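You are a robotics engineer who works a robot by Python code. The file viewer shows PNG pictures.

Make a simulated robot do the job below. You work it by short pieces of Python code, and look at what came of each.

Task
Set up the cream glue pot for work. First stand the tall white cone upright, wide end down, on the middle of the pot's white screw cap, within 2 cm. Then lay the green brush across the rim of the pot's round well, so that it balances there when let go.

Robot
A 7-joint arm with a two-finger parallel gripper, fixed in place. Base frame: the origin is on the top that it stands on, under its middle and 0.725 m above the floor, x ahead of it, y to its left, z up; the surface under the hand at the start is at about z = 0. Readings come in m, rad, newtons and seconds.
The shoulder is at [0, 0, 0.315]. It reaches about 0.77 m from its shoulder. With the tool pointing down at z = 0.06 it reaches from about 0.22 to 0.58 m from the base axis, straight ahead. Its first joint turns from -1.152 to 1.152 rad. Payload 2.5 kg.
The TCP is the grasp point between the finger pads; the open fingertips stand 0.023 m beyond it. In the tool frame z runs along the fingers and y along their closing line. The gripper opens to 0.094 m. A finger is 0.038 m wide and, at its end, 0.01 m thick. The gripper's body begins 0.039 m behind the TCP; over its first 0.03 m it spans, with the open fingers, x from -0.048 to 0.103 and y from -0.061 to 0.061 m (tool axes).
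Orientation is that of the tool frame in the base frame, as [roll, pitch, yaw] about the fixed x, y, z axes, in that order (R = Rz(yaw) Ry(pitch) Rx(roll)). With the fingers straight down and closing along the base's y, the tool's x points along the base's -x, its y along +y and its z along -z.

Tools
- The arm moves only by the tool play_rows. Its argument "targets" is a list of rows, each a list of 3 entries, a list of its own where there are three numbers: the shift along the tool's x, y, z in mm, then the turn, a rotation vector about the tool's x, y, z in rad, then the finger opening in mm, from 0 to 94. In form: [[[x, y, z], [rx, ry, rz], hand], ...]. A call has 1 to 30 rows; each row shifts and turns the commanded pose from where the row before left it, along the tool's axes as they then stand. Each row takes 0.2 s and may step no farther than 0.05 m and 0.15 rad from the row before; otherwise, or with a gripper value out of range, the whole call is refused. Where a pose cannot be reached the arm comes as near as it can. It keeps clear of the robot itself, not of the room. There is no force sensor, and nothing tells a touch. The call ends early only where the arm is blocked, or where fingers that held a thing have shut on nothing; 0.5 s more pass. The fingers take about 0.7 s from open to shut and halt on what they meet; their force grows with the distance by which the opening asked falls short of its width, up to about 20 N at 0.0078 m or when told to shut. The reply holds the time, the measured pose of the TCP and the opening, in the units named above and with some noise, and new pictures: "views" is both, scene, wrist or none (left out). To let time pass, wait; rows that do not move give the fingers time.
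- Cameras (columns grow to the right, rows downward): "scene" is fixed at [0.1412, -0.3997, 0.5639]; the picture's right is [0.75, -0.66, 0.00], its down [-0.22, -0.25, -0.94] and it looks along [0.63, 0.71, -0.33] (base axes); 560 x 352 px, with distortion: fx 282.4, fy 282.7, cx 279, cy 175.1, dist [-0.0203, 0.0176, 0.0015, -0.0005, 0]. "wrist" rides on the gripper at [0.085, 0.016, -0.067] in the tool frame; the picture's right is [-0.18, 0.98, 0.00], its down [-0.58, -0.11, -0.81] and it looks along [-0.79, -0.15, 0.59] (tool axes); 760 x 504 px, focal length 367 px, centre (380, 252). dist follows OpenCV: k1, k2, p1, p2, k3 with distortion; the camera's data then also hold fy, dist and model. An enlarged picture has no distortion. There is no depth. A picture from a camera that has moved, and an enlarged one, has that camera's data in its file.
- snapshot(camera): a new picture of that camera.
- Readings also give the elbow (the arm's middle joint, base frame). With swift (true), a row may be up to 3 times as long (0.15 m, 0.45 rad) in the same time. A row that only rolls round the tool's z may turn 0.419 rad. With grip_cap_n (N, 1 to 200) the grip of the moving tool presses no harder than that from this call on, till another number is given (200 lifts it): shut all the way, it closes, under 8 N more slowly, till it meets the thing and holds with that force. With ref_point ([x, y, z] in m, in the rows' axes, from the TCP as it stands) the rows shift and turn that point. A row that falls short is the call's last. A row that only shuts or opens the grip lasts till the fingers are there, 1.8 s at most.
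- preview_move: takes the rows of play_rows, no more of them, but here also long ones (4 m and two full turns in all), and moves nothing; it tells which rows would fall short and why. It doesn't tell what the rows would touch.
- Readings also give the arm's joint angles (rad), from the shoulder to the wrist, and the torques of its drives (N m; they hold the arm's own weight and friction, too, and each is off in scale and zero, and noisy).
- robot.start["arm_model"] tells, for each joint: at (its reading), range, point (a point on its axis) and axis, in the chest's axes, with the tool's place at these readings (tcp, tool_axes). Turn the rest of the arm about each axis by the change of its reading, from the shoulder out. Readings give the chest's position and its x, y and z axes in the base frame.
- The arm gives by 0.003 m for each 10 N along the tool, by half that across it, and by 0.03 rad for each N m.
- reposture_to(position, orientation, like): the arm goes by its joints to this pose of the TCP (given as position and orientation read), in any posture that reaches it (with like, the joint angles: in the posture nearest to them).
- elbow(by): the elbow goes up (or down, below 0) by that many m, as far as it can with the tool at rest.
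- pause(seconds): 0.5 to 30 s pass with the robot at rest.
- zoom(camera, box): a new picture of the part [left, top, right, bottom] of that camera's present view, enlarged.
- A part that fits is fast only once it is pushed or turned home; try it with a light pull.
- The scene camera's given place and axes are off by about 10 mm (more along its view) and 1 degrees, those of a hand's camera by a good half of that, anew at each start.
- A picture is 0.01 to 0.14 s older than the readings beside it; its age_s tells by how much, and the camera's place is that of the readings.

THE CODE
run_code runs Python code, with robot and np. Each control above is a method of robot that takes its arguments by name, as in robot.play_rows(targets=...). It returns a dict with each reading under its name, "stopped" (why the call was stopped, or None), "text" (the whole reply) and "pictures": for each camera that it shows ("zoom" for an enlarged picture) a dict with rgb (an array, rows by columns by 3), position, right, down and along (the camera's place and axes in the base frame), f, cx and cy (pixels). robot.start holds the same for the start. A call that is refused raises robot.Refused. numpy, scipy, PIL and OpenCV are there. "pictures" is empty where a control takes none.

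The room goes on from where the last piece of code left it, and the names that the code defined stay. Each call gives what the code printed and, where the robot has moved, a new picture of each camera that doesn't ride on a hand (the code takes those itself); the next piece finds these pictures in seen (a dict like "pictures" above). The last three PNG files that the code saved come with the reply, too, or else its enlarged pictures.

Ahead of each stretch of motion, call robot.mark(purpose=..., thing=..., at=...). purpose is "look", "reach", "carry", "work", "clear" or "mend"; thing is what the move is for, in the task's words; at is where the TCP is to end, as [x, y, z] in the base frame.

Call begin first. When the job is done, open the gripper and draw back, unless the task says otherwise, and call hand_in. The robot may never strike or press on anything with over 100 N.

Request:
begin()

```text
The code runs in /workdir/runs/start0.
t: 0.0
position: [0.3486, 0.0228, 0.4996]
orientation: [-3.141, 0.0, -3.14]
opening: 0.0943
joint angles: [-0.04, 0.087, 0.03, 1.375, -0.003, 1.679, 0.07]
joint torques: [0.63, -6.8, -0.25, -4.5, 0.01, 0.08, -0.03]
elbow: [0.0531, 0.003, 0.6119]
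chest position: [0.0001, -0.0005, 0.3145]
chest axes: [[1.0, -0.0004, 0.0], [0.0004, 1.0, 0.0], [0.0, 0.0, 1.0]]
at 0 s; pictures: scene
```

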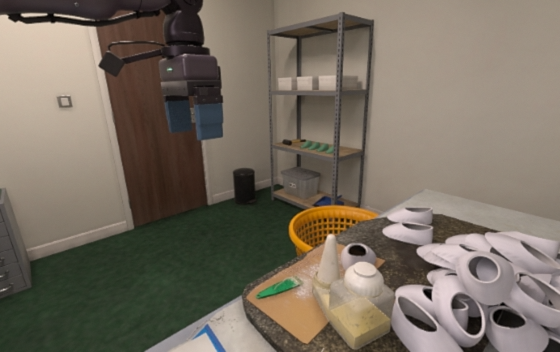

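```python
print(robot.start.keys())
print(robot.start['arm_model'])
for k,v in robot.start['pictures'].items():
    print(k,{a:b for a,b in v.items() if a!='rgb'})
from PIL import Image
def save(p,name):
    Image.fromarray(np.asarray(p['rgb']).astype('uint8')).save(name)
z=robot.zoom(camera='scene',box=[240,215,420,352])
print(z['text'])
Z0=z['pictures']['zoom']; save(Z0,'z0.png'); print({a:b for a,b in Z0.items() if a!='rgb'})
w=robot.snapshot(camera='wrist'); W0=w['pictures']['wrist']; save(W0,'w0.png'); print({a:b for a,b in W0.items() if a!='rgb'})
```

```text
dict_keys(['stopped', 'text', 't', 'position', 'orientation', 'opening', 'joint angles', 'joint torques', 'elbow', 'chest position', 'chest axes', 'pictures', 'arm_model'])
{'at': [-0.04014, 0.08727, 0.03037, 1.37514, -0.00262, 1.67918, 0.07051], 'range': [[-1.11701, 1.11701], [-1.46608, 2.05949], [-2.56563, 2.56563], [0.03491, 2.56563], [-2.86234, 2.86234], [-2.00713, 2.00713], [-3.00197, 3.00197]], 'point': [[0.0, 0.0, -0.115], [0.0, 0.0, 0.0], [0.0078, 0.0003, 0.0897], [0.0533, 0.003, 0.2965], [0.1456, 0.0094, 0.3341], [0.3479, 0.0236, 0.3562], [0.3479, 0.0236, 0.2922]], 'axis': [[0.0, 0.0, -1.0], [-0.0401, 0.9992, 0.0], [0.087, 0.0035, 0.9962], [-0.0704, 0.9975, 0.0026], [0.9917, 0.0697, 0.1082], [-0.0701, 0.9975, 0.0], [0.0, 0.0, -1.0]], 'slides': [False, False, False, False, False, False, False], 'tcp': [0.3478, 0.0236, 0.1852], 'tool_axes': [[-1.0, 0.0004, 0.0], [0.0004, 1.0, 0.0], [0.0, 0.0, -1.0]]}
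scene {'position': array([ 0.1412, -0.3997,  0.5639]), 'right': array([ 0.7476, -0.6641,  0.    ]), 'down': array([-0.2193, -0.2469, -0.9439]), 'along': array([ 0.6269,  0.7057, -0.3303]), 'f': 282.4, 'cx': 279.0, 'cy': 175.1, 'fy': 282.7, 'dist': array([-0.0203,  0.0176,  0.0015, -0.0005,  0.    ]), 'model': 'radial', 'age_s': 0.133}
wrist {'position': array([0.2628, 0.0401, 0.5674]), 'right': array([1.855e-01, 9.827e-01, 3.000e-04]), 'down': array([ 0.5811, -0.1099,  0.8063]), 'along': array([ 0.7924, -0.1495, -0.5914]), 'f': 366.7, 'cx': 380.0, 'cy': 252.0, 'age_s': 0.124}
2.55 times; it has an f, cx and cy of its own
{'position': array([ 0.1412, -0.3997,  0.5639]), 'right': array([ 0.7476, -0.6641,  0.    ]), 'down': array([-0.2193, -0.2469, -0.9439]), 'along': array([ 0.6269,  0.7057, -0.3303]), 'f': 719.2, 'cx': 149.2, 'cy': -101.5, 'age_s': 0.133}
{'position': array([0.2628, 0.0401, 0.5674]), 'right': array([1.855e-01, 9.827e-01, 3.000e-04]), 'down': array([ 0.5811, -0.1099,  0.8063]), 'along': array([ 0.7924, -0.1495, -0.5914]), 'f': 366.7, 'cx': 380.0, 'cy': 252.0, 'age_s': 0.124}
at 0 s; pictures: z0.png, w0.png
```

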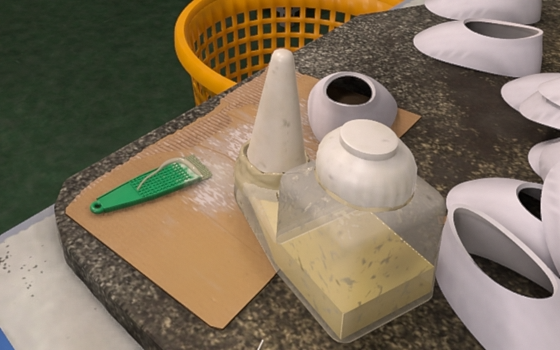

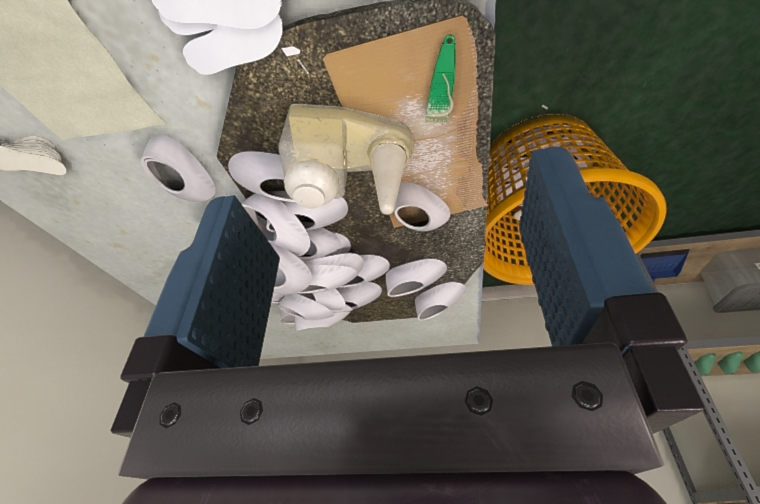

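```python
def zoom(cam,box,name):
    z=robot.zoom(camera=cam,box=box); p=z['pictures']['zoom']; save(p,name); print(name,p['rgb'].shape,z['text'],{a:b for a,b in p.items() if a!='rgb'}); return p
ZS1=zoom('scene',[300,225,400,352],'zs1.png')
ZW1=zoom('wrist',[270,90,440,225],'zw1.png')
ZW2=zoom('wrist',[380,20,500,140],'zw2.png')
```

```text
zs1.png (350, 560, 3) 2.75 times; it has an f, cx and cy of its own {'position': array([ 0.1412, -0.3997,  0.5639]), 'right': array([ 0.7476, -0.6641,  0.    ]), 'down': array([-0.2193, -0.2469, -0.9439]), 'along': array([ 0.6269,  0.7057, -0.3303]), 'f': 775.6, 'cx': 83.9, 'cy': -136.9, 'age_s': 0.133}
zw1.png (504, 760, 3) 3.73 times; it has an f, cx and cy of its own {'position': array([0.2628, 0.0401, 0.5674]), 'right': array([1.855e-01, 9.827e-01, 3.000e-04]), 'down': array([ 0.5811, -0.1099,  0.8063]), 'along': array([ 0.7924, -0.1495, -0.5914]), 'f': 1369.1, 'cx': 473.3, 'cy': 604.8, 'age_s': 0.124}
zw2.png (504, 760, 3) 4.20 times; it has an f, cx and cy of its own {'position': array([0.2628, 0.0401, 0.5674]), 'right': array([1.855e-01, 9.827e-01, 3.000e-04]), 'down': array([ 0.5811, -0.1099,  0.8063]), 'along': array([ 0.7924, -0.1495, -0.5914]), 'f': 1540.2, 'cx': 128.0, 'cy': 974.4, 'age_s': 0.124}
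at 0 s; pictures: zs1.png, zw1.png, zw2.png
```

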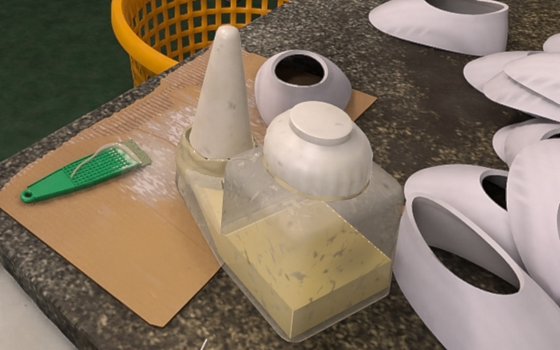

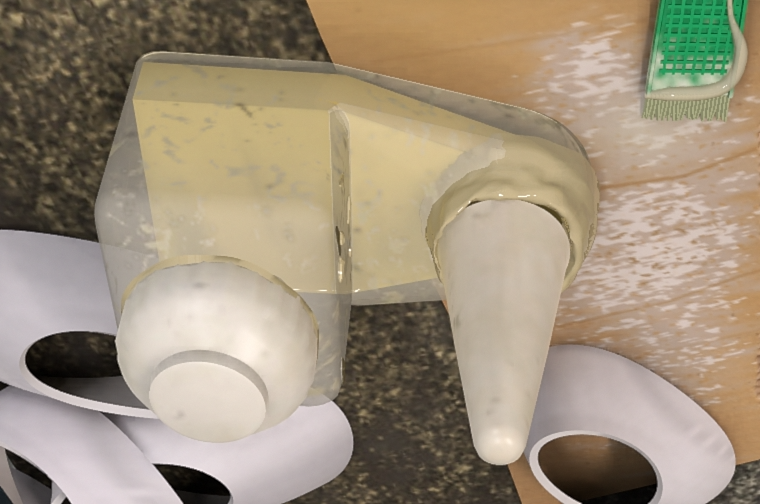

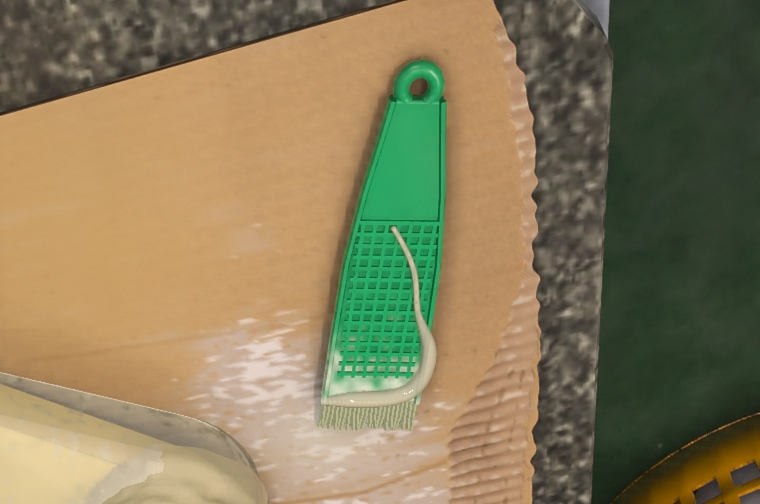

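```python
def ray(p,u,v):
    d=np.array(p['along'])+np.array(p['right'])*(u-p['cx'])/p['f']+np.array(p['down'])*(v-p['cy'])/p.get('fy',p['f'])
    return np.array(p['position'],float),d/np.linalg.norm(d)
def tri(*obs):
    A=np.zeros((3,3));b=np.zeros(3);rs=[ray(*o) for o in obs]
    for o,d in rs:
        M=np.eye(3)-np.outer(d,d);A+=M;b+=M@o
    x=np.linalg.solve(A,b)
    return x.round(4),[round(float(np.linalg.norm(np.cross(x-o,d))),4) for o,d in rs]
def onz(p,u,v,z):
    o,d=ray(p,u,v);return o+d*(z-o[2])/d[2]
def proj(p,X):
    r=np.array(X)-p['position'];zz=r@p['along']
    return np.array([p['cx']+p['f']*(r@p['right'])/zz,p['cy']+p.get('fy',p['f'])*(r@p['down'])/zz]).T
np.set_printoptions(precision=4,suppress=True)
print('tip',tri((ZS1,228,37),(ZW1,499,440)))
print('cap',tri((ZS1,321,120),(ZW1,208,402)))
print('hole',tri((ZS1,28,195),(ZW2,419,86)))
print('bristle',tri((ZS1,151,163),(ZW2,319,428)),tri((ZS1,133,139),(ZW2,413,430)))
print('cone base',tri((ZS1,221,143),(ZW1,504,245)))
print('shoe hole',tri((ZS1,299,68),(ZW1,597,475)))
ZS2=zoom('scene',[305,228,395,300],'zs2.png')
ZS3=zoom('scene',[245,260,325,310],'zs3.png')
```

```text
tip (array([ 0.6589, -0.0238,  0.1816]), [0.0075, 0.0075])
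cap (array([ 0.6318, -0.1389,  0.1681]), [0.0056, 0.0056])
hole (array([0.5157, 0.0946, 0.0051]), [0.0085, 0.0085])
bristle (array([0.6436, 0.0491, 0.0025]), [0.0096, 0.0096]) (array([0.6531, 0.0871, 0.0035]), [0.0079, 0.0079])
cone base (array([ 0.6637, -0.0208,  0.0572]), [0.0064, 0.0064])
shoe hole (array([0.8316, 0.0029, 0.0558]), [0.006, 0.006])
zs2.png (350, 560, 3) 4.84 times; it has an f, cx and cy of its own {'position': array([ 0.1412, -0.3997,  0.5639]), 'right': array([ 0.7476, -0.6641,  0.    ]), 'down': array([-0.2193, -0.2469, -0.9439]), 'along': array([ 0.6269,  0.7057, -0.3303]), 'f': 1366.6, 'cx': -65.0, 'cy': -255.7, 'age_s': 0.133}
zs3.png (350, 560, 3) 6.98 times; it has an f, cx and cy of its own {'position': array([ 0.1412, -0.3997,  0.5639]), 'right': array([ 0.7476, -0.6641,  0.    ]), 'down': array([-0.2193, -0.2469, -0.9439]), 'along': array([ 0.6269,  0.7057, -0.3303]), 'f': 1971.2, 'cx': 237.7, 'cy': -592.3, 'age_s': 0.133}
at 0 s; pictures: zs2.png, zs3.png
```

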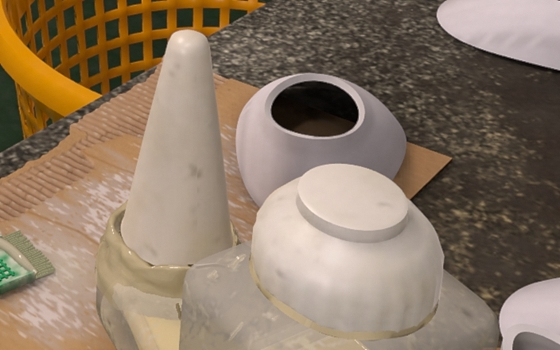

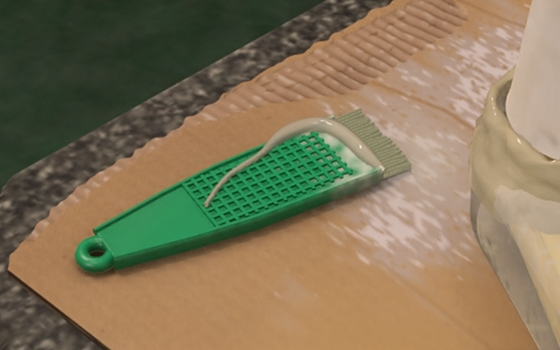

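```python
import cv2
from scipy.spatial.transform import Rotation as Rot
def mosaic(cam,box,s=3.0):
    W,H,f0,cx0,cy0=(760,504,366.7,380,252) if cam=='wrist' else (560,352,282.4,279,175.1)
    l,t,r,b=box
    out=np.zeros((int((b-t)*s),int((r-l)*s),3),np.uint8)
    M=dict(f=f0*s,cx=(cx0-l)*s,cy=(cy0-t)*s)
    tw,th=W/s,H/s
    nx=max(1,int(np.ceil((r-l-8)/(tw-8))));ny=max(1,int(np.ceil((b-t-8)/(th-8))))
    for x in (np.linspace(l,r-tw,nx) if nx>1 else [np.clip((l+r-tw)/2,0,W-tw)]):
        for y in (np.linspace(t,b-th,ny) if ny>1 else [np.clip((t+b-th)/2,0,H-th)]):
            p=robot.zoom(camera=cam,box=[int(x),int(y),int(x+tw),int(y+th)])['pictures']['zoom']
            k=M['f']/p['f']
            A=np.array([[k,0,M['cx']-k*p['cx']+0.5*(k-1)],[0,k,M['cy']-k*p['cy']+0.5*(k-1)]])
            im=np.asarray(p['rgb']).astype('uint8')
            wv=cv2.warpAffine(im,A,out.shape[1::-1],flags=cv2.INTER_CUBIC,borderMode=cv2.BORDER_REPLICATE)
            m=cv2.warpAffine(np.full(im.shape[:2],255,np.uint8),A,out.shape[1::-1])>250
            out[m]=wv[m]
    for k in ['position','right','down','along']: M[k]=np.array(p[k])
    M['rgb']=out
    return M
MW0=mosaic('wrist',[100,0,680,360],3)
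MS0=mosaic('scene',[200,180,560,352],4)
save(MW0,'mw0.png');save(MS0,'ms0.png')
G0=zoom('scene',[90,20,250,150],'g0.png')
```

```text
g0.png (350, 560, 3) 2.67 times; it has an f, cx and cy of its own {'position': array([ 0.1412, -0.3997,  0.5639]), 'right': array([ 0.7476, -0.6641,  0.    ]), 'down': array([-0.2193, -0.2469, -0.9439]), 'along': array([ 0.6269,  0.7057, -0.3303]), 'f': 754.0, 'cx': 572.4, 'cy': 417.0, 'age_s': 0.133}
at 0 s; pictures: mw0.png, ms0.png, g0.png
```

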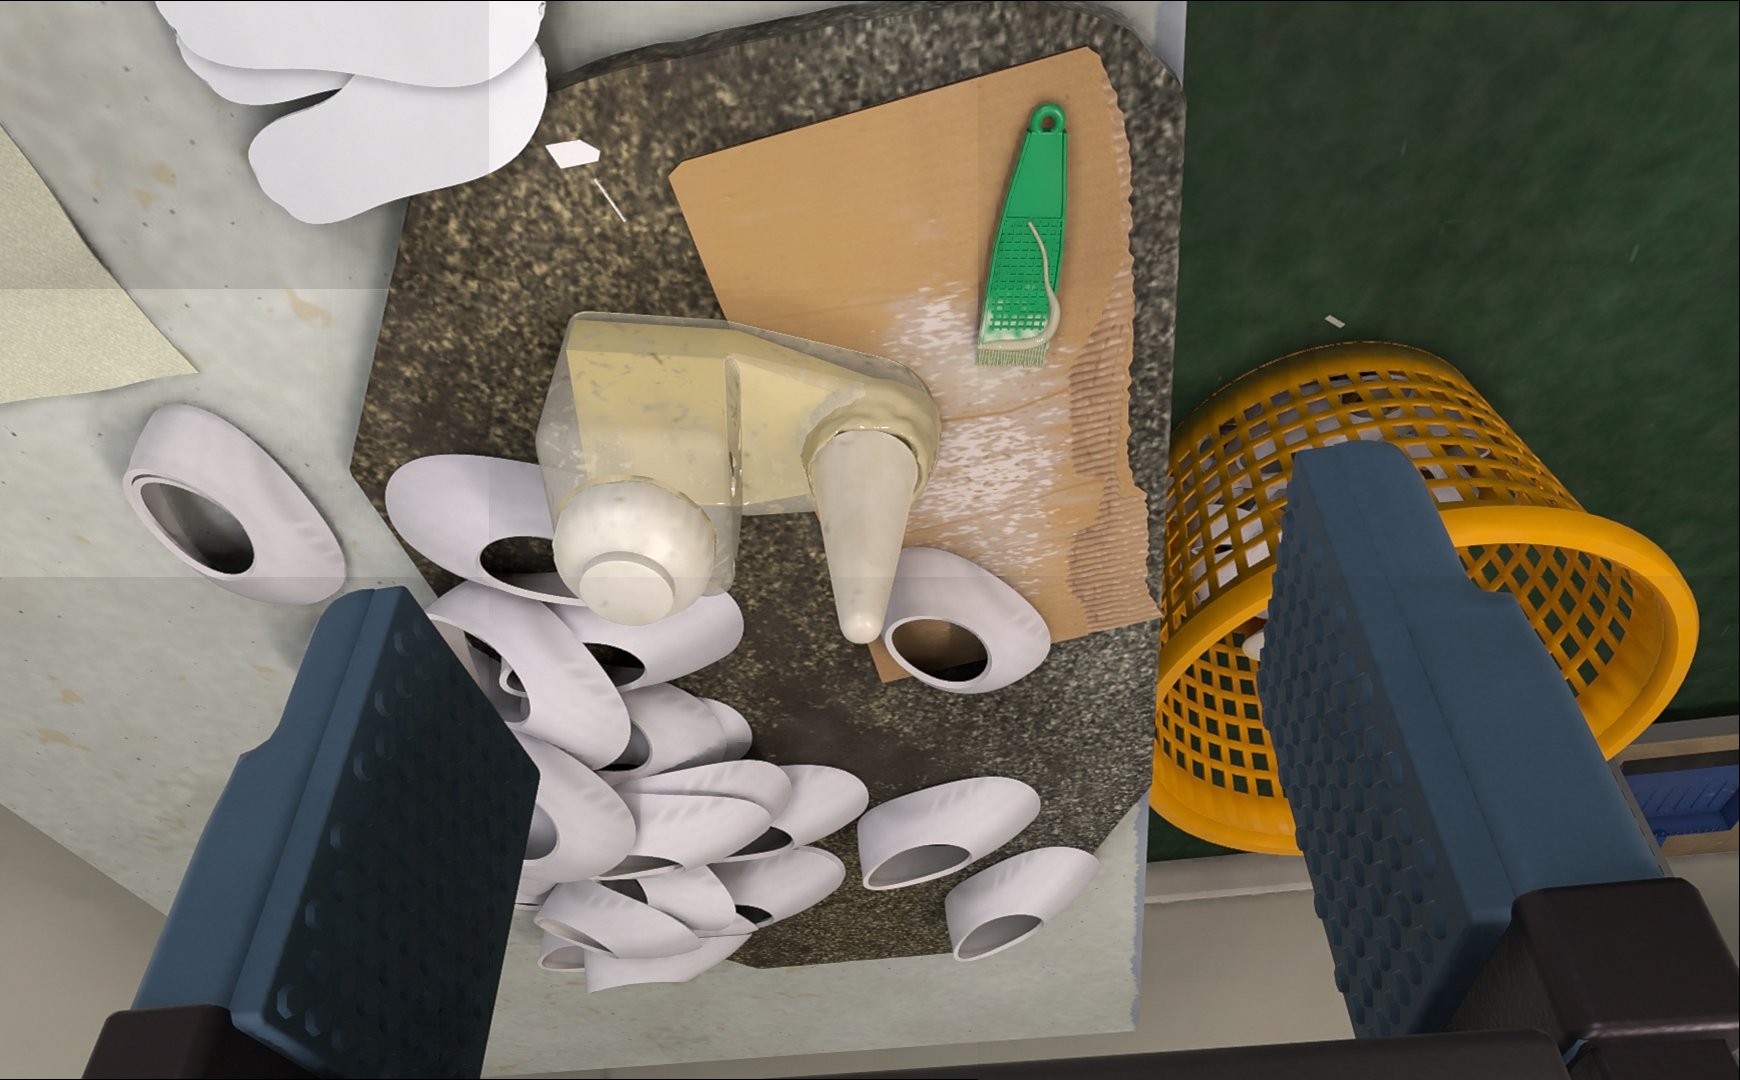

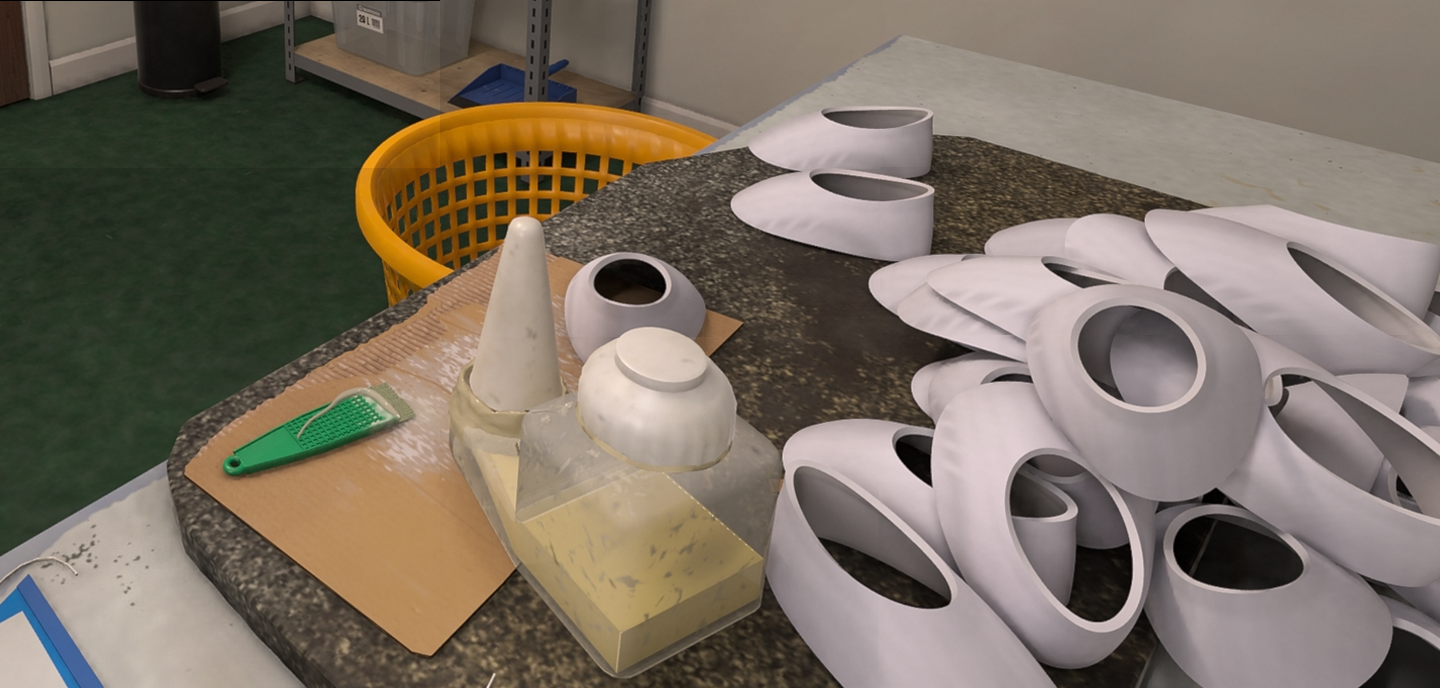

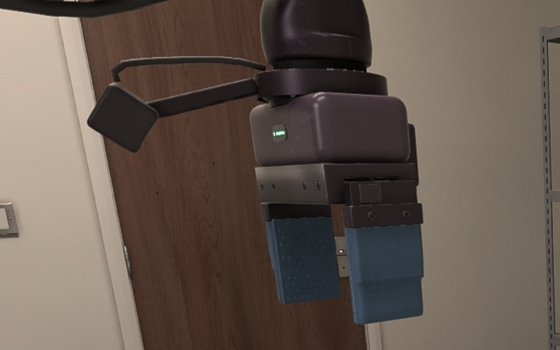

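```python
R0=np.diag([-1.,1,-1])
def ori(tilt,yaw,roll=0):
    return Rot.from_euler('z',yaw,degrees=True).as_matrix()@Rot.from_euler('y',-tilt,degrees=True).as_matrix()@R0@Rot.from_euler('z',roll,degrees=True).as_matrix()
def Rm(r): return Rot.from_euler('xyz',r['orientation']).as_matrix()
cmd=dict(p=np.array(robot.start['position'],float),R=Rm(robot.start),g=94.)
def rows_from(poses,gs):
    p,R=cmd['p'],cmd['R'];rows=[]
    for (q,S),g in zip(poses,gs):
        rows.append([(R.T@(q-p)*1000).tolist(),Rot.from_matrix(R.T@S).as_rotvec().tolist(),float(g)]);p,R=q,S
    return rows
def line(p1,R1,n,ease=True):
    p,R=cmd['p'],cmd['R'];rv=Rot.from_matrix(R.T@R1).as_rotvec()
    s=np.arange(1,n+1)/n
    if ease: s=0.4*s+0.6*(3*s**2-2*s**3)
    return [(p+(np.array(p1)-p)*a,R@Rot.from_rotvec(rv*a).as_matrix()) for a in s]
LOG=[]
def play(poses,g=None,**kw):
    g=cmd['g'] if g is None else g
    gs=g if hasattr(g,'__len__') else [g]*len(poses)
    r=robot.play_rows(targets=rows_from(poses,gs),**kw)
    cmd['p'],cmd['R']=poses[-1];cmd['g']=gs[-1]
    print(r['text']);print('stopped',r['stopped'],'err mm',(np.array(r['position'])-cmd['p'])*1000,'rot',Rot.from_matrix(cmd['R'].T@Rm(r)).as_rotvec())
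    LOG.append(r);return r
def prev(poses):
    print(robot.preview_move(targets=rows_from(poses,[cmd['g']]*len(poses)))['text'])
prev([(np.array([0.47,0.005,0.36]),ori(15,-1)),(np.array([0.59,-0.015,0.26]),ori(35,-2)),(np.array([0.66,-0.02,0.15]),ori(35,-2)),(np.array([0.66,-0.02,0.31]),ori(35,-2)),(np.array([0.63,-0.14,0.28]),ori(35,-12)),(np.array([0.56,0.085,0.03]),ori(18,-11)),(np.array([0.635,-0.02,0.09]),ori(18,-11))])
robot.mark(purpose='reach',thing='tall white cone',at=[0.655,-0.022,0.155])
r1=play(line([0.47,0.005,0.35],ori(12,-1),7))
MW1=mosaic('wrist',[100,0,680,360],3); save(MW1,'mw1.png')
G1=mosaic('scene',[170,60,330,220],4); save(G1,'g1.png')
```

```text
every row is in reach
t: 1.9
position: [0.4683, 0.0055, 0.3502]
orientation: [3.138, 0.209, 3.124]
opening: 0.0943
joint angles: [-0.007, 0.387, 0.007, 1.492, -0.009, 1.051, 0.037]
joint torques: [0.89, -10.24, -0.11, -4.53, 0.08, -0.22, -0.07]
elbow: [0.137, 0.0008, 0.5815]
joints allow a turn about the tool's z of: [3.665, -3.665]
chest position: [0.0001, -0.0005, 0.3145]
chest axes: [[1.0, 0.0, 0.0], [0.0, 1.0, 0.0], [0.0, 0.0, 1.0]]
stopped None err mm [-1.7  0.5  0.2] rot [-0.0036  0.0004  0.0001]
at 2 s; pictures: scene, mw1.png, g1.png
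```

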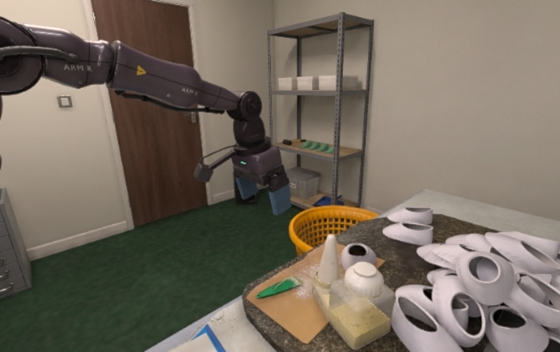

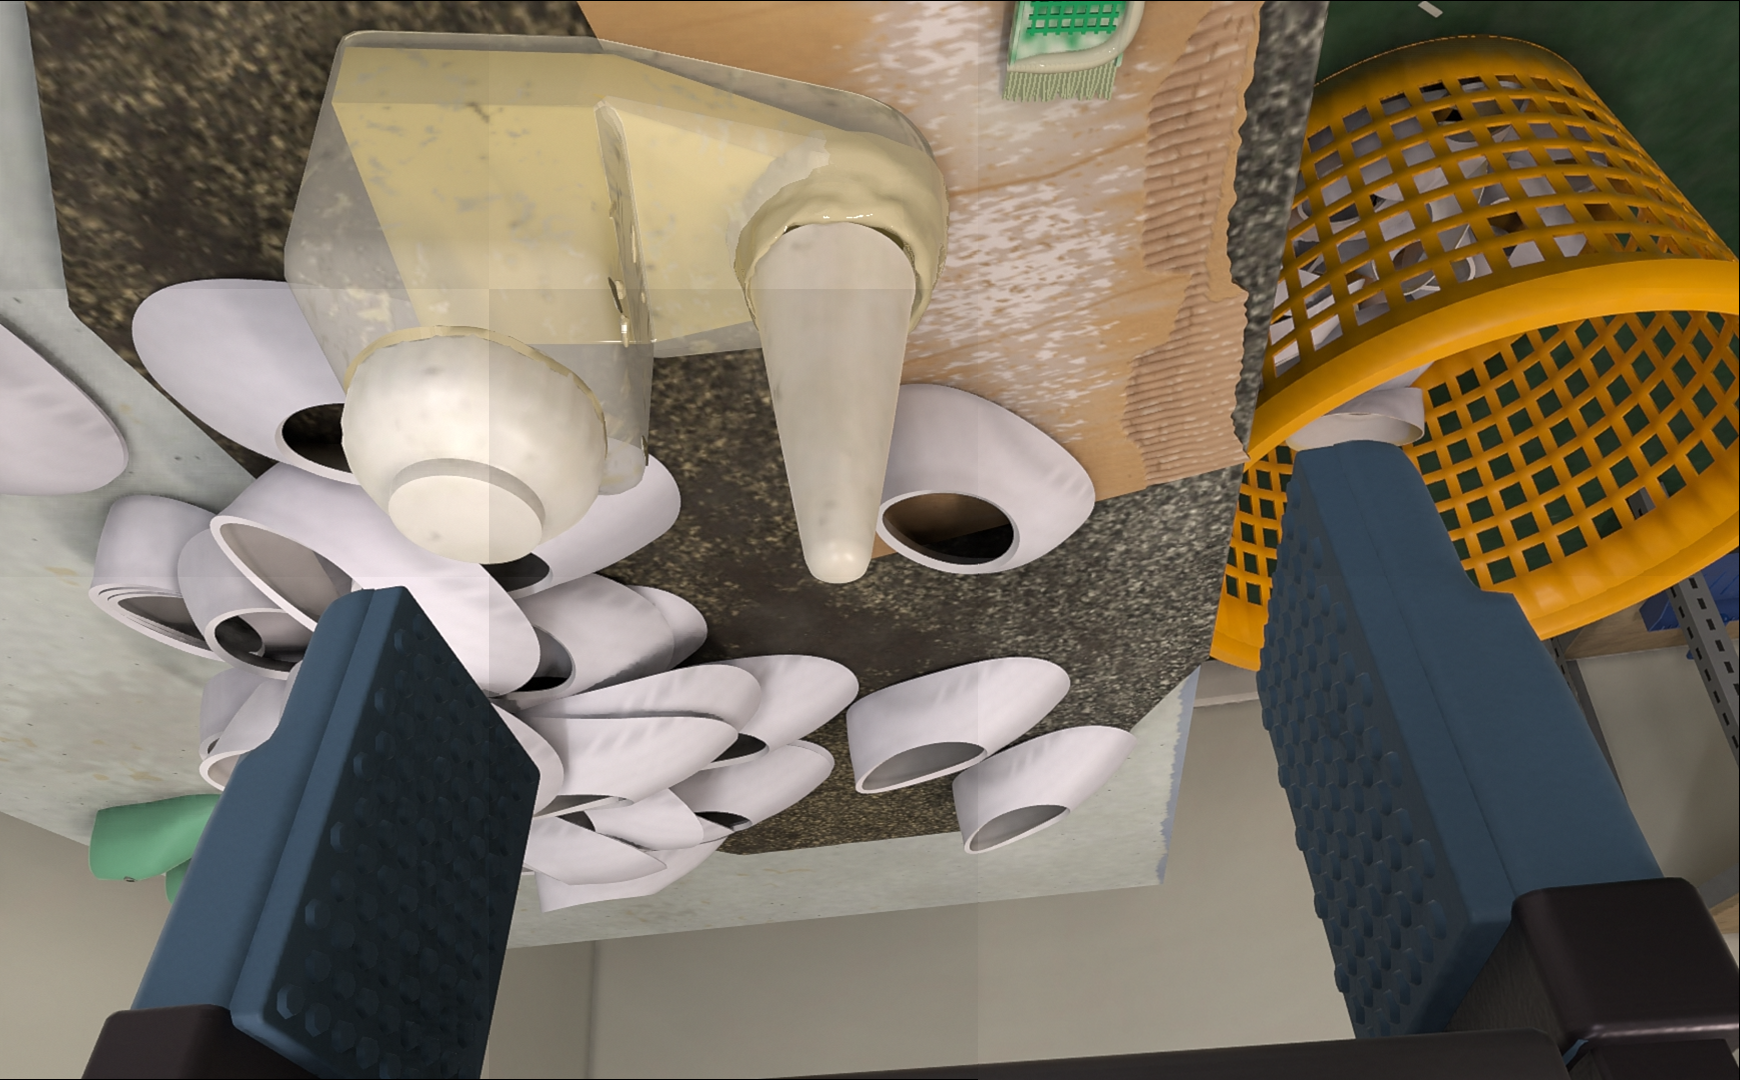

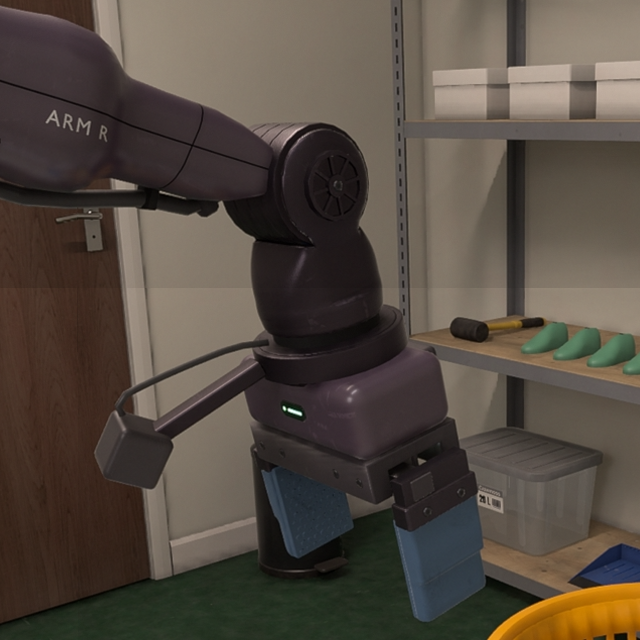

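```python
from scipy.optimize import least_squares
from scipy.sparse import lil_matrix
def camR(p): return np.array([p['right'],p['down'],p['along']]).T
def orth(R): u,_,v=np.linalg.svd(R);return u@v
Rt0=Rm(robot.start);pt0=np.array(robot.start['position'])
Rc_t=orth(Rt0.T@camR(MW0));pc_t=Rt0.T@(MW0['position']-pt0)
print(pc_t,Rc_t); print(Rm(r1).T@(MW1['position']-r1['position']),Rm(r1).T@camR(MW1))
gm=np.full((1080,1740),255,np.uint8)
cv2.fillPoly(gm,[np.array([[60,1080],[230,740],[330,575],[420,575],[555,770],[495,1080]]),np.array([[1280,435],[1410,425],[1740,880],[1740,1080],[1340,1080],[1240,690]]),np.array([[700,1080],[1740,1000],[1740,1080]])],0)
sift=cv2.SIFT_create(8000,contrastThreshold=0.02)
def feats(M):
    if 'kp' not in M: M['kp'],M['de']=sift.detectAndCompute(cv2.cvtColor(M['rgb'],cv2.COLOR_RGB2GRAY),gm)
    return M['kp'],M['de']
def match(A,B,tol=0.006):
    ka,da=feats(A);kb,db=feats(B);out=[]
    for m,n in cv2.BFMatcher().knnMatch(da,db,k=2):
        if m.distance<0.7*n.distance:
            a=np.array(ka[m.queryIdx].pt)+0.5;b=np.array(kb[m.trainIdx].pt)+0.5
            x,e=tri((A,*a),(B,*b))
            if e[0]<tol and -0.8<x[2]<0.25: out.append((a,b,x,e[0]))
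    return out
m01=match(MW0,MW1);print(len(m01))
X=np.array([m[2] for m in m01]);print(np.histogram(X[:,2],bins=[-1,-.1,-.02,-.01,0,.01,.02,.03,.04,.05,.1,.2]),np.median([m[3] for m in m01]))
for n,a,b in [('cap',(626,593),(465,519)),('tip',(861,622),(836,552)),('br',(977,365),(1003,99)),('br2',(1043,367),(1112,97)),('tab',(1135,1030),(1163,883)),('floor',(1335,321),(1430,9))]:
    print(n,tri((MW0,*a),(MW1,*b)))
G1z=zoom('scene',[225,150,315,220],'g1z.png')
```

```text
[ 0.0858  0.0174 -0.0678] [[-0.1871 -0.5809 -0.7922]
 [ 0.9823 -0.1113 -0.1504]
 [-0.0008 -0.8063  0.5915]]
[ 0.0846  0.018  -0.0662] [[-0.1867 -0.5814 -0.7919]
 [ 0.9824 -0.1089 -0.1516]
 [ 0.0018 -0.8063  0.5915]]
1712
(array([ 32,   8,   8,   7,  25, 132, 198, 801, 375, 103,  22]), array([-1.  , -0.1 , -0.02, -0.01,  0.  ,  0.01,  0.02,  0.03,  0.04,
        0.05,  0.1 ,  0.2 ])) 0.0011
cap (array([ 0.6182, -0.1321,  0.1902]), [0.0002, 0.0002])
tip (array([ 0.6457, -0.0229,  0.203 ]), [0.001, 0.001])
br (array([ 0.6667,  0.0474, -0.0132]), [0.0011, 0.0011])
br2 (array([0.6517, 0.0841, 0.0198]), [0.0007, 0.0007])
tab (array([1.6662, 0.1644, 0.0118]), [0.0011, 0.0011])
floor (array([ 1.2167,  0.5354, -0.7736]), [0.0016, 0.0016])
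g1z.png (350, 560, 3) 5.00 times; it has an f, cx and cy of its own {'position': array([ 0.1413, -0.3997,  0.5639]), 'right': array([ 0.7479, -0.6638,  0.    ]), 'down': array([-0.2192, -0.247 , -0.9439]), 'along': array([ 0.6266,  0.7059, -0.3303]), 'f': 1412.6, 'cx': 325.0, 'cy': 125.5, 'age_s': 0.129}
at 2 s; pictures: g1z.png
```

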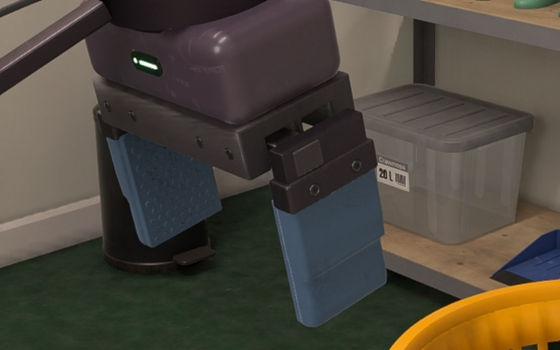

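```python
pc_t=np.array([0.0852,0.0165,-0.067])
_al=np.array([-0.7922,-0.1495,0.5915]);_r=np.array([-0.1855,0.9827,0]);Rc_t=orth(np.array([_r,np.cross(_al,_r),_al]).T)
def toolpose(M,r):
    # mean of reading and camera-derived pose
    Ra=orth(camR(M))@Rc_t.T;pa=M['position']-Ra@pc_t
    return (pa+np.array(r['position']))/2,orth(Ra+Rm(r))
POSES=[toolpose(MW0,robot.start),toolpose(MW1,r1)]
WV=[MW0,MW1]
def nrm(p,uv): return np.array([(uv[0]-p['cx'])/p['f'],(uv[1]-p['cy'])/p['f']])
HP={ # name: list of (view, pic, uv) ; view -1 = scene
'tab':[(0,MW0,(1135,1030)),(1,MW1,(1163,883)),(-1,MS0,(901,36))],
'cb1':[(0,MW0,(884,682)),(-1,MS0,(743,322))],
'cb2':[(0,MW0,(1088,46)),(-1,MS0,(186,472))],
'cb3':[(0,MW0,(681,162)),(-1,MS0,(414,652))],
'cb4':[(0,MW0,(669,176)),(-1,MS0,(430,656))],
'hole':[(0,ZW2,(419,86)),(-1,ZS3,(96,253))],
'br1':[(0,MW0,(977,365)),(1,MW1,(1003,99)),(-1,ZS3,(411,168))],
'br2':[(0,MW0,(1043,367)),(1,MW1,(1112,97)),(-1,ZS3,(360,109))],
'cap':[(0,ZW1,(208,402)),(1,MW1,(465,519)),(-1,ZS2,(353,197))],
'tip':[(0,MW0,(861,622)),(1,MW1,(836,552)),(-1,MS0,(525,234))],
'shoe':[(0,MW0,(939,649)),(1,MW1,(948,527)),(-1,MS0,(629,282))],
'shoe2':[(0,MW0,(919,865)),(1,MW1,(922,766)),(-1,MS0,(870,186))],
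'shoe3':[(0,MW0,(1000,936)),(1,MW1,(1018,828)),(-1,MS0,(876,118))],
'stick':[(0,MW0,(625,220)),(-1,MS0,(493,674))],
}
# tool-frame marks: index -> observations (pose index or 'w', pic, uv)
TP=[[('w',W0,(170,413)),(0,G0,(318,186)),(1,G1z,(229,153))],
    [('w',W0,(251,411)),(0,G0,(305,186)),(1,G1z,(202,142))],
    [('w',W0,(479,401)),(0,G0,(274,186)),(1,G1z,(133,111))],
    [('w',W0,(587,395)),(0,G0,(263,186)),(1,G1z,(110,103))],
    [(0,G0,(371,214)),(1,G1z,(314,190))],
    [(0,G0,(406,213)),(1,G1z,(356,166))]]
def toolpts(t): return np.array([[t[0],-t[1],t[3]],[t[0],-t[2],t[3]],[t[0],t[2],t[3]],[t[0],t[1],t[3]],[t[4],t[5],t[6]],[-t[4],t[5],t[6]]])
Rs0=orth(camR(MS0));ps0=MS0['position']
rng=np.random.default_rng(0)
def pick(ms,i,j,n=70):
    idx=rng.permutation(len(ms))[:n];return [[(i,WV[i],ms[k][0]),(j,WV[j],ms[k][1])] for k in idx]
AUTO=pick(m01,0,1,120)
rv=lambda v:Rot.from_rotvec(v).as_matrix()
def BA():
    nP=len(POSES)
    def cams(x):
        pc=pc_t+x[0:3];Rc=Rc_t@rv(x[3:6]);C={-1:(ps0+x[6:9],Rs0@rv(x[9:12]))};T=[]
        for i,(p,R) in enumerate(POSES):
            d=x[19+6*i:25+6*i];p=p+d[:3];R=R@rv(d[3:]);T.append((p,R));C[i]=(p+R@pc,R@Rc)
        return pc,Rc,C,T
    def trip(C,obs):
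        A=np.zeros((3,3));b=np.zeros(3)
        for v,pic,uv in obs:
            o,R=C[v];d=R@np.append(nrm(pic,uv),1);d/=np.linalg.norm(d);M=np.eye(3)-np.outer(d,d);A+=M;b+=M@o
        return np.linalg.solve(A,b)
    def res(x):
        pc,Rc,C,T=cams(x);r=[]
        def e(o,R,X,pic,uv,s): q=R.T@(X-o);return (q[:2]/q[2]-nrm(pic,uv))/s
        for grp,s in ((HP.values(),0.001),(AUTO,0.0006)):
            for obs in grp:
                X=trip(C,obs)
                for v,pic,uv in obs: r.append(e(*C[v],X,pic,uv,s))
        for X,obs in zip(toolpts(x[12:19]),TP):
            for v,pic,uv in obs:
                if v=='w': r.append(e(pc,Rc,X,pic,uv,0.003))
                else: r.append(e(*C[-1],T[v][0]+T[v][1]@X,pic,uv,0.001))
        r=np.concatenate(r);r=np.sign(r)*np.sqrt(2*4*(np.sqrt(1+r*r/4)-1))
        pr=[x[0:3]/0.004,x[3:6]/0.007,x[6:9]/0.009,x[9:12]/0.012]
        for i in range(nP): pr+=[x[19+6*i:22+6*i]/0.0005,x[22+6*i:25+6*i]/0.0012]
        return np.concatenate([r]+pr)
    x0=np.zeros(19+6*nP);x0[12:19]=[0.02,0.04,0.02,-0.045,0.01,-0.06,-0.035]
    s=least_squares(res,x0,x_scale=0.003,max_nfev=30)
    sd=np.sqrt(np.diag(np.linalg.inv(s.jac.T@s.jac)))
    print('cost',s.cost,len(s.fun));print('wrist',s.x[:6],sd[:6]);print('scene',s.x[6:12],sd[6:12]);print('tool',s.x[12:19]);print(s.x[19:].reshape(-1,6))
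    pc,Rc,C,T=cams(s.x)
    for n,o in HP.items(): print(n,trip(C,o))
    return dict(pc=pc,Rc=Rc,C=C,T=T,x=s.x)
CAL=BA()
```

```text
cost 73.06811589813759 608
wrist [ 0.0077  0.001  -0.0002  0.0031 -0.0113 -0.0042] [0.001  0.0003 0.0033 0.0037 0.0029 0.0028]
scene [ 0.0145 -0.0051 -0.0089  0.0202 -0.0121  0.0157] [0.0017 0.0023 0.0037 0.0035 0.0037 0.0034]
tool [ 0.0242  0.039   0.0215 -0.0499  0.0099 -0.0648 -0.0358]
[[-0.0002 -0.0002 -0.0001 -0.0003 -0.0017  0.0001]
 [ 0.0001  0.0002  0.0001  0.0008  0.0018  0.0001]]
tab [ 1.6841  0.1541 -0.0062]
cb1 [ 0.888  -0.0542  0.0269]
cb2 [0.4758 0.103  0.0291]
cb3 [ 0.4895 -0.0877  0.0292]
cb4 [ 0.4943 -0.0952  0.0295]
hole [0.502  0.0843 0.032 ]
br1 [0.6247 0.0405 0.0292]
br2 [0.6313 0.0767 0.032 ]
cap [ 0.6181 -0.1418  0.1801]
tip [ 0.646  -0.0289  0.1927]
shoe [ 0.8045 -0.0041  0.0751]
shoe2 [ 1.0888 -0.0565  0.0706]
shoe3 [1.2389 0.0031 0.0686]
stick [ 0.5113 -0.1239  0.0284]
at 2 s; pictures: none, as the robot has not moved
```

```python
robot.mark(purpose='reach',thing='tall white cone',at=[0.646,-0.029,0.172])
r2=play(line([0.598,-0.026,0.245],ori(28,-3),6),g=[94,88,81,74,68,62])
MW2=mosaic('wrist',[100,0,680,360],3); save(MW2,'mw2.png')
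G2z=zoom('scene',[270,180,360,250],'g2z.png')
```

```text
t: 3.5
position: [0.596, -0.0256, 0.2445]
orientation: [-3.142, 0.485, 3.09]
opening: 0.0623
joint angles: [0.038, 0.81, -0.003, 1.213, -0.003, 0.634, 0.014]
joint torques: [0.66, -13.59, -0.21, -4.59, 0.03, -0.48, -0.04]
elbow: [0.2364, -0.0109, 0.5031]
joints allow a turn about the tool's z of: [3.491, -3.491]
chest position: [0.0001, -0.0005, 0.3145]
chest axes: [[1.0, 0.0, 0.0], [0.0, 1.0, 0.0], [0.0, 0.0, 1.0]]
stopped None err mm [-2.   0.4 -0.5] rot [-0.0008  0.0037 -0.0007]
g2z.png (350, 560, 3) 5.00 times; it has an f, cx and cy of its own {'position': array([ 0.1413, -0.3997,  0.5639]), 'right': array([ 0.7479, -0.6638,  0.    ]), 'down': array([-0.2192, -0.247 , -0.9439]), 'along': array([ 0.6266,  0.7059, -0.3303]), 'f': 1411.0, 'cx': 99.6, 'cy': -24.4, 'age_s': 0.137}
at 4 s; pictures: scene, mw2.png, g2z.png
```

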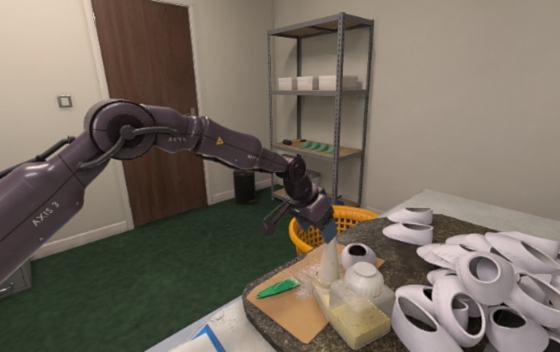

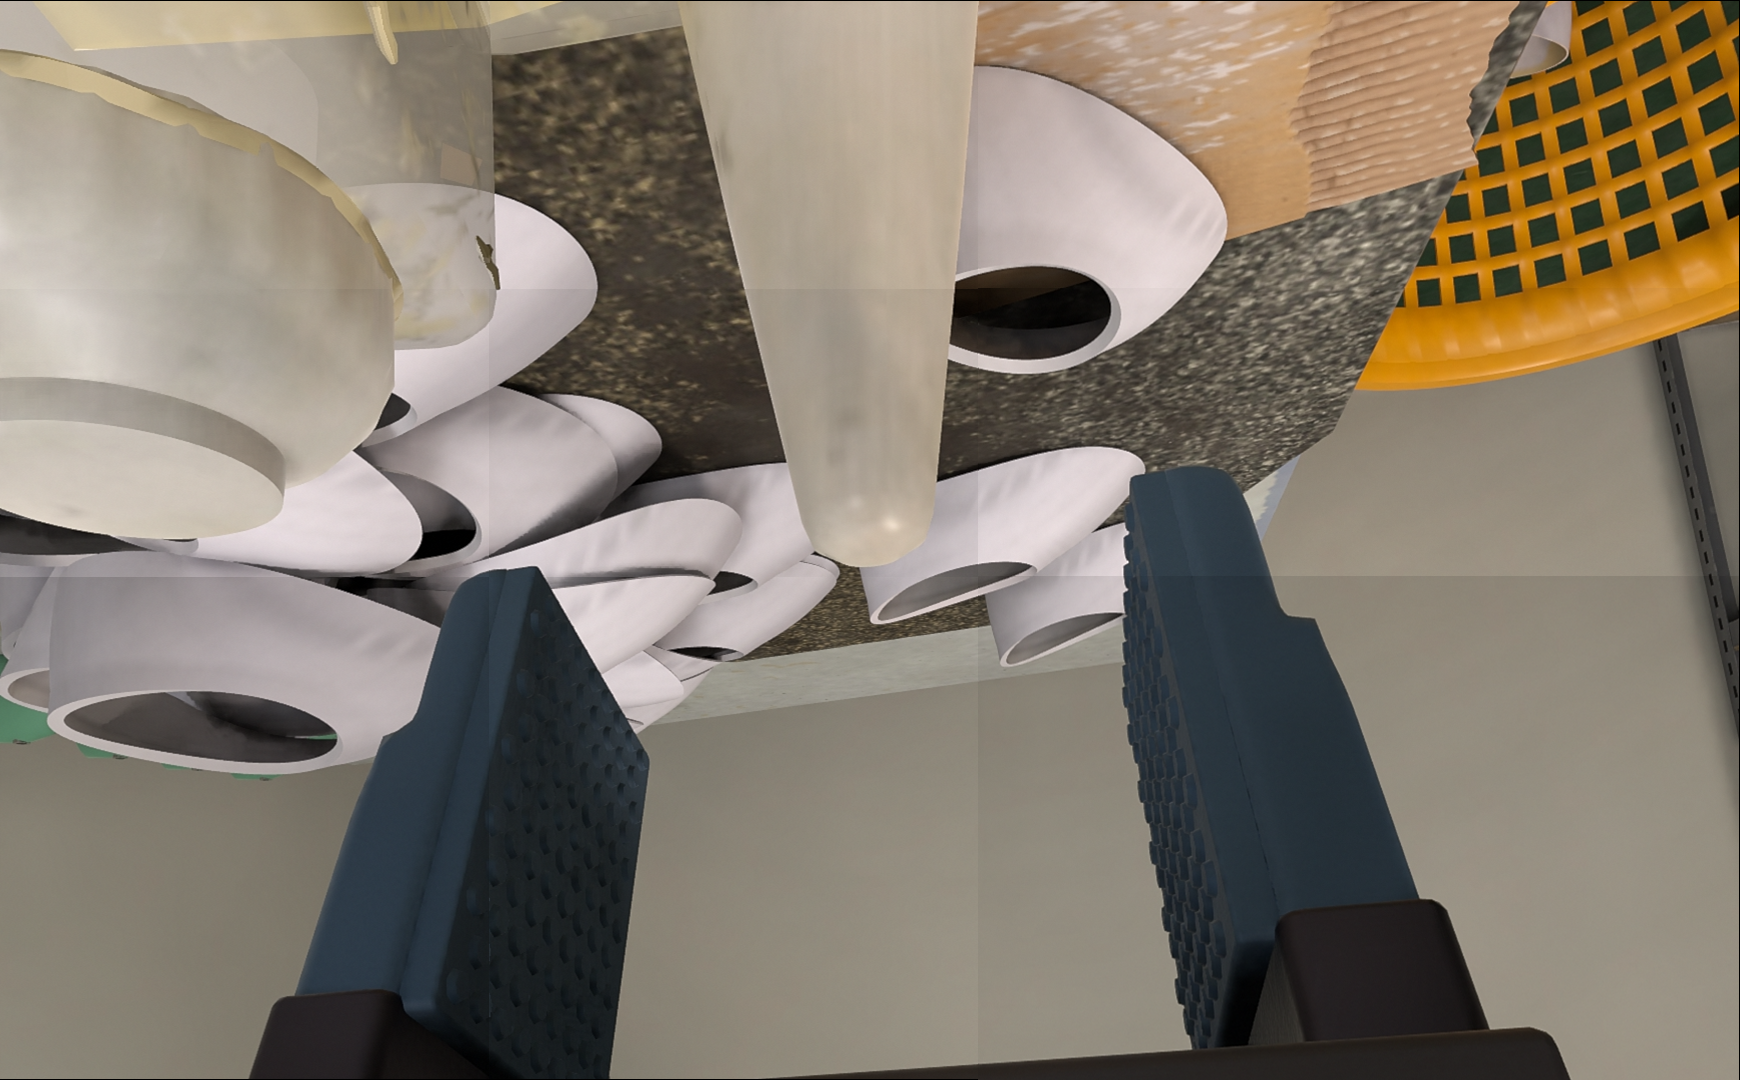

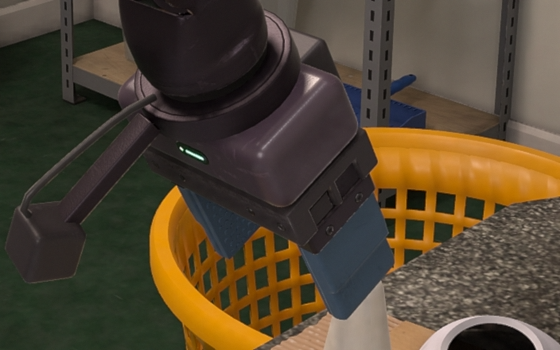

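```python
POSES.append(toolpose(MW2,r2));WV.append(MW2)
m12=match(MW1,MW2,0.008);print(len(m12))
AUTO=pick(m01,0,1,80)+pick(m12,1,2,70)
HP['tip'].append((2,MW2,(867,503)))
HP['shoe2'].append((2,MW2,(955,590)))
TP[0].append((2,G2z,(279,228)));TP[1].append((2,G2z,(252,210)))
CAL=BA()
def fix(pic,v):
    o,R=CAL['C'][v] if not isinstance(v,tuple) else (v[0]+v[1]@CAL['pc'],v[1]@CAL['Rc'])
    q={k:pic[k] for k in ('rgb','f','cx','cy')};q.update(position=o,right=R[:,0],down=R[:,1],along=R[:,2]);return q
def circ(c,r,n=60,ax=(0,0,1)):
    ax=np.array(ax,float);ax/=np.linalg.norm(ax);u=np.cross([0,1,0],ax);u/=np.linalg.norm(u);w=np.cross(ax,u)
    a=np.linspace(0,2*np.pi,n);return np.array(c)+r*(np.outer(np.cos(a),u)+np.outer(np.sin(a),w))
def fitcirc(obs,x0):
    def res(x): return [np.linalg.norm(onz(p,*uv,x[2])[:2]-x[:2])-x[3] for p,uvs in obs for uv in uvs]
    s=least_squares(res,x0);return s.x,np.abs(s.fun).max()
print('cap disc',fitcirc([(fix(ZW1,0),[(150,395),(200,362),(266,410),(220,442)]),(fix(MW1,1),[(389,505),(440,476),(542,530),(490,563)]),(fix(MW2,2),[(50,420),(200,442),(284,500),(180,539),(50,522)]),(fix(ZS2,-1),[(298,192),(345,164),(408,205),(365,230)])],[0.618,-0.142,0.18,0.024]))
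def fitcone(obs,x0,free=True):
    # x: axis x,y at z=zr ; r at zr ; slope ; tilt x,y
    def res(x):
        c=np.array([x[0],x[1],0.15]);a=np.array([x[4],x[5],1]);a/=np.linalg.norm(a);out=[]
        for p,uvs in obs:
            for uv in uvs:
                o,d=ray(p,*uv);t=np.linalg.norm(c-o)+np.linspace(-0.12,0.12,2400);P=o+t[:,None]*d-c;h=P@a
                out.append((np.linalg.norm(P-np.outer(h,a),axis=1)-(x[2]-x[3]*h)).min())
        return out
    s=least_squares(res,x0,diff_step=None);return s.x,np.abs(s.fun).max()
print('cone',fitcone([(fix(ZW1,0),[(446,300),(472,440),(559,300),(528,435)]),(fix(MW1,1),[(762,350),(803,550),(906,350),(873,550)]),(fix(MW2,2),[(692,60),(786,460),(974,70),(938,470)]),(fix(ZS2,-1),[(161,70),(128,200),(213,70),(229,200)])],[0.646,-0.029,0.016,0.15,0,0]))
print('rim outer',fitcirc([(fix(ZW1,0),[(427,235),(450,190),(510,176),(570,205),(586,245)]),(fix(MW1,1),[(738,270),(775,215),(835,196),(905,225),(932,280)]),(fix(ZS2,-1),[(107,228),(116,210),(130,265),(170,277)])],[0.646,-0.029,0.08,0.035]))
print('rim inner',fitcirc([(fix(ZW1,0),[(434,245),(470,203),(510,197),(555,210),(575,250)]),(fix(MW1,1),[(748,282),(790,228),(840,221),(895,234),(921,285)]),(fix(ZS2,-1),[(119,228),(124,212),(135,256),(165,266)])],[0.646,-0.029,0.08,0.03]))
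```

```text
870
cost 102.5977984055468 742
wrist [ 0.0081  0.0013 -0.0023  0.0016 -0.0125  0.0003] [0.001  0.0002 0.003  0.0034 0.002  0.0024]
scene [ 0.0131 -0.0056 -0.0086  0.0244 -0.0109  0.0164] [0.0014 0.002  0.0034 0.0032 0.003  0.0031]
tool [ 0.0244  0.039   0.0216 -0.0522  0.0099 -0.0645 -0.0378]
[[-0.0002  0.0001 -0.0002  0.0001 -0.0016  0.0011]
 [ 0.0002 -0.0004  0.0003  0.0012  0.0009  0.0008]
 [-0.0001  0.0002 -0.0002 -0.0014  0.0008 -0.0014]]
tab [1.6722 0.1487 0.0044]
cb1 [ 0.8865 -0.0549  0.0317]
cb2 [0.4767 0.1039 0.0319]
cb3 [ 0.4899 -0.0869  0.0314]
cb4 [ 0.4945 -0.0945  0.0317]
hole [0.5028 0.0851 0.0348]
br1 [0.6248 0.0406 0.0328]
br2 [0.6315 0.0767 0.0358]
cap [ 0.6174 -0.142   0.1828]
tip [ 0.6457 -0.0292  0.1957]
shoe [ 0.8035 -0.0048  0.0795]
shoe2 [ 1.0854 -0.0579  0.0765]
shoe3 [1.234  0.0007 0.0754]
stick [ 0.5115 -0.1232  0.0306]
cap disc (array([ 0.6175, -0.1416,  0.1837,  0.0227]), np.float64(0.0006686324039867977))
cone (array([ 0.646 , -0.0281,  0.0185,  0.1651,  0.0009, -0.0204]), np.float64(0.00022626297578604362))
rim outer (array([ 0.6417, -0.0256,  0.0851,  0.0345]), np.float64(0.00306683229783071))
rim inner (array([ 0.6461, -0.0263,  0.0859,  0.031 ]), np.float64(0.0013960701453891097))
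at 4 s; pictures: none, as the robot has not moved
```

```python
I3=(np.zeros(3),np.eye(3))
def ony(p,u,v,y):
    o,d=ray(p,u,v);return o+d*(y-o[1])/d[1]
for uv in [(407,588),(470,675),(535,765),(520,875),(240,1020)]: print(ony(fix(MW0,I3),*uv,-0.0475))
for uv in [(537,568),(590,655),(646,755),(630,910),(410,1012)]: print(ony(fix(MW2,I3),*uv,-0.0315))
for uv in [(1296,455)]: print(ony(fix(MW0,I3),*uv,0.0475))
a=fix(MW0,I3);b=dict(a);b['position']=a['position']-np.array([0,0.095,0])
print(tri((a,405,587),(b,1296,453)))
ZF=zoom('wrist',[220,170,360,270],'zf.png')
```

```text
[ 0.0167 -0.0475  0.0183]
[ 0.0014 -0.0475  0.0184]
[-0.0178 -0.0475  0.0184]
[-0.0198 -0.0475  0.0023]
[ 0.019  -0.0475 -0.0336]
[ 0.0174 -0.0315  0.0176]
[ 0.0023 -0.0315  0.0182]
[-0.0178 -0.0315  0.0179]
[-0.0194 -0.0315 -0.0046]
[ 0.02   -0.0315 -0.0346]
[0.0164 0.0475 0.0189]
(array([ 0.0169, -0.0477,  0.0184]), [0.0001, 0.0001])
zf.png (504, 760, 3) 5.04 times; it has an f, cx and cy of its own {'position': array([ 0.4909, -0.0027,  0.2635]), 'right': array([0.2136, 0.973 , 0.0868]), 'down': array([ 0.1326, -0.1169,  0.9843]), 'along': array([ 0.9679, -0.1988, -0.154 ]), 'f': 1848.3, 'cx': 833.6, 'cy': 413.3, 'age_s': 0.128}
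at 4 s; pictures: zf.png
```

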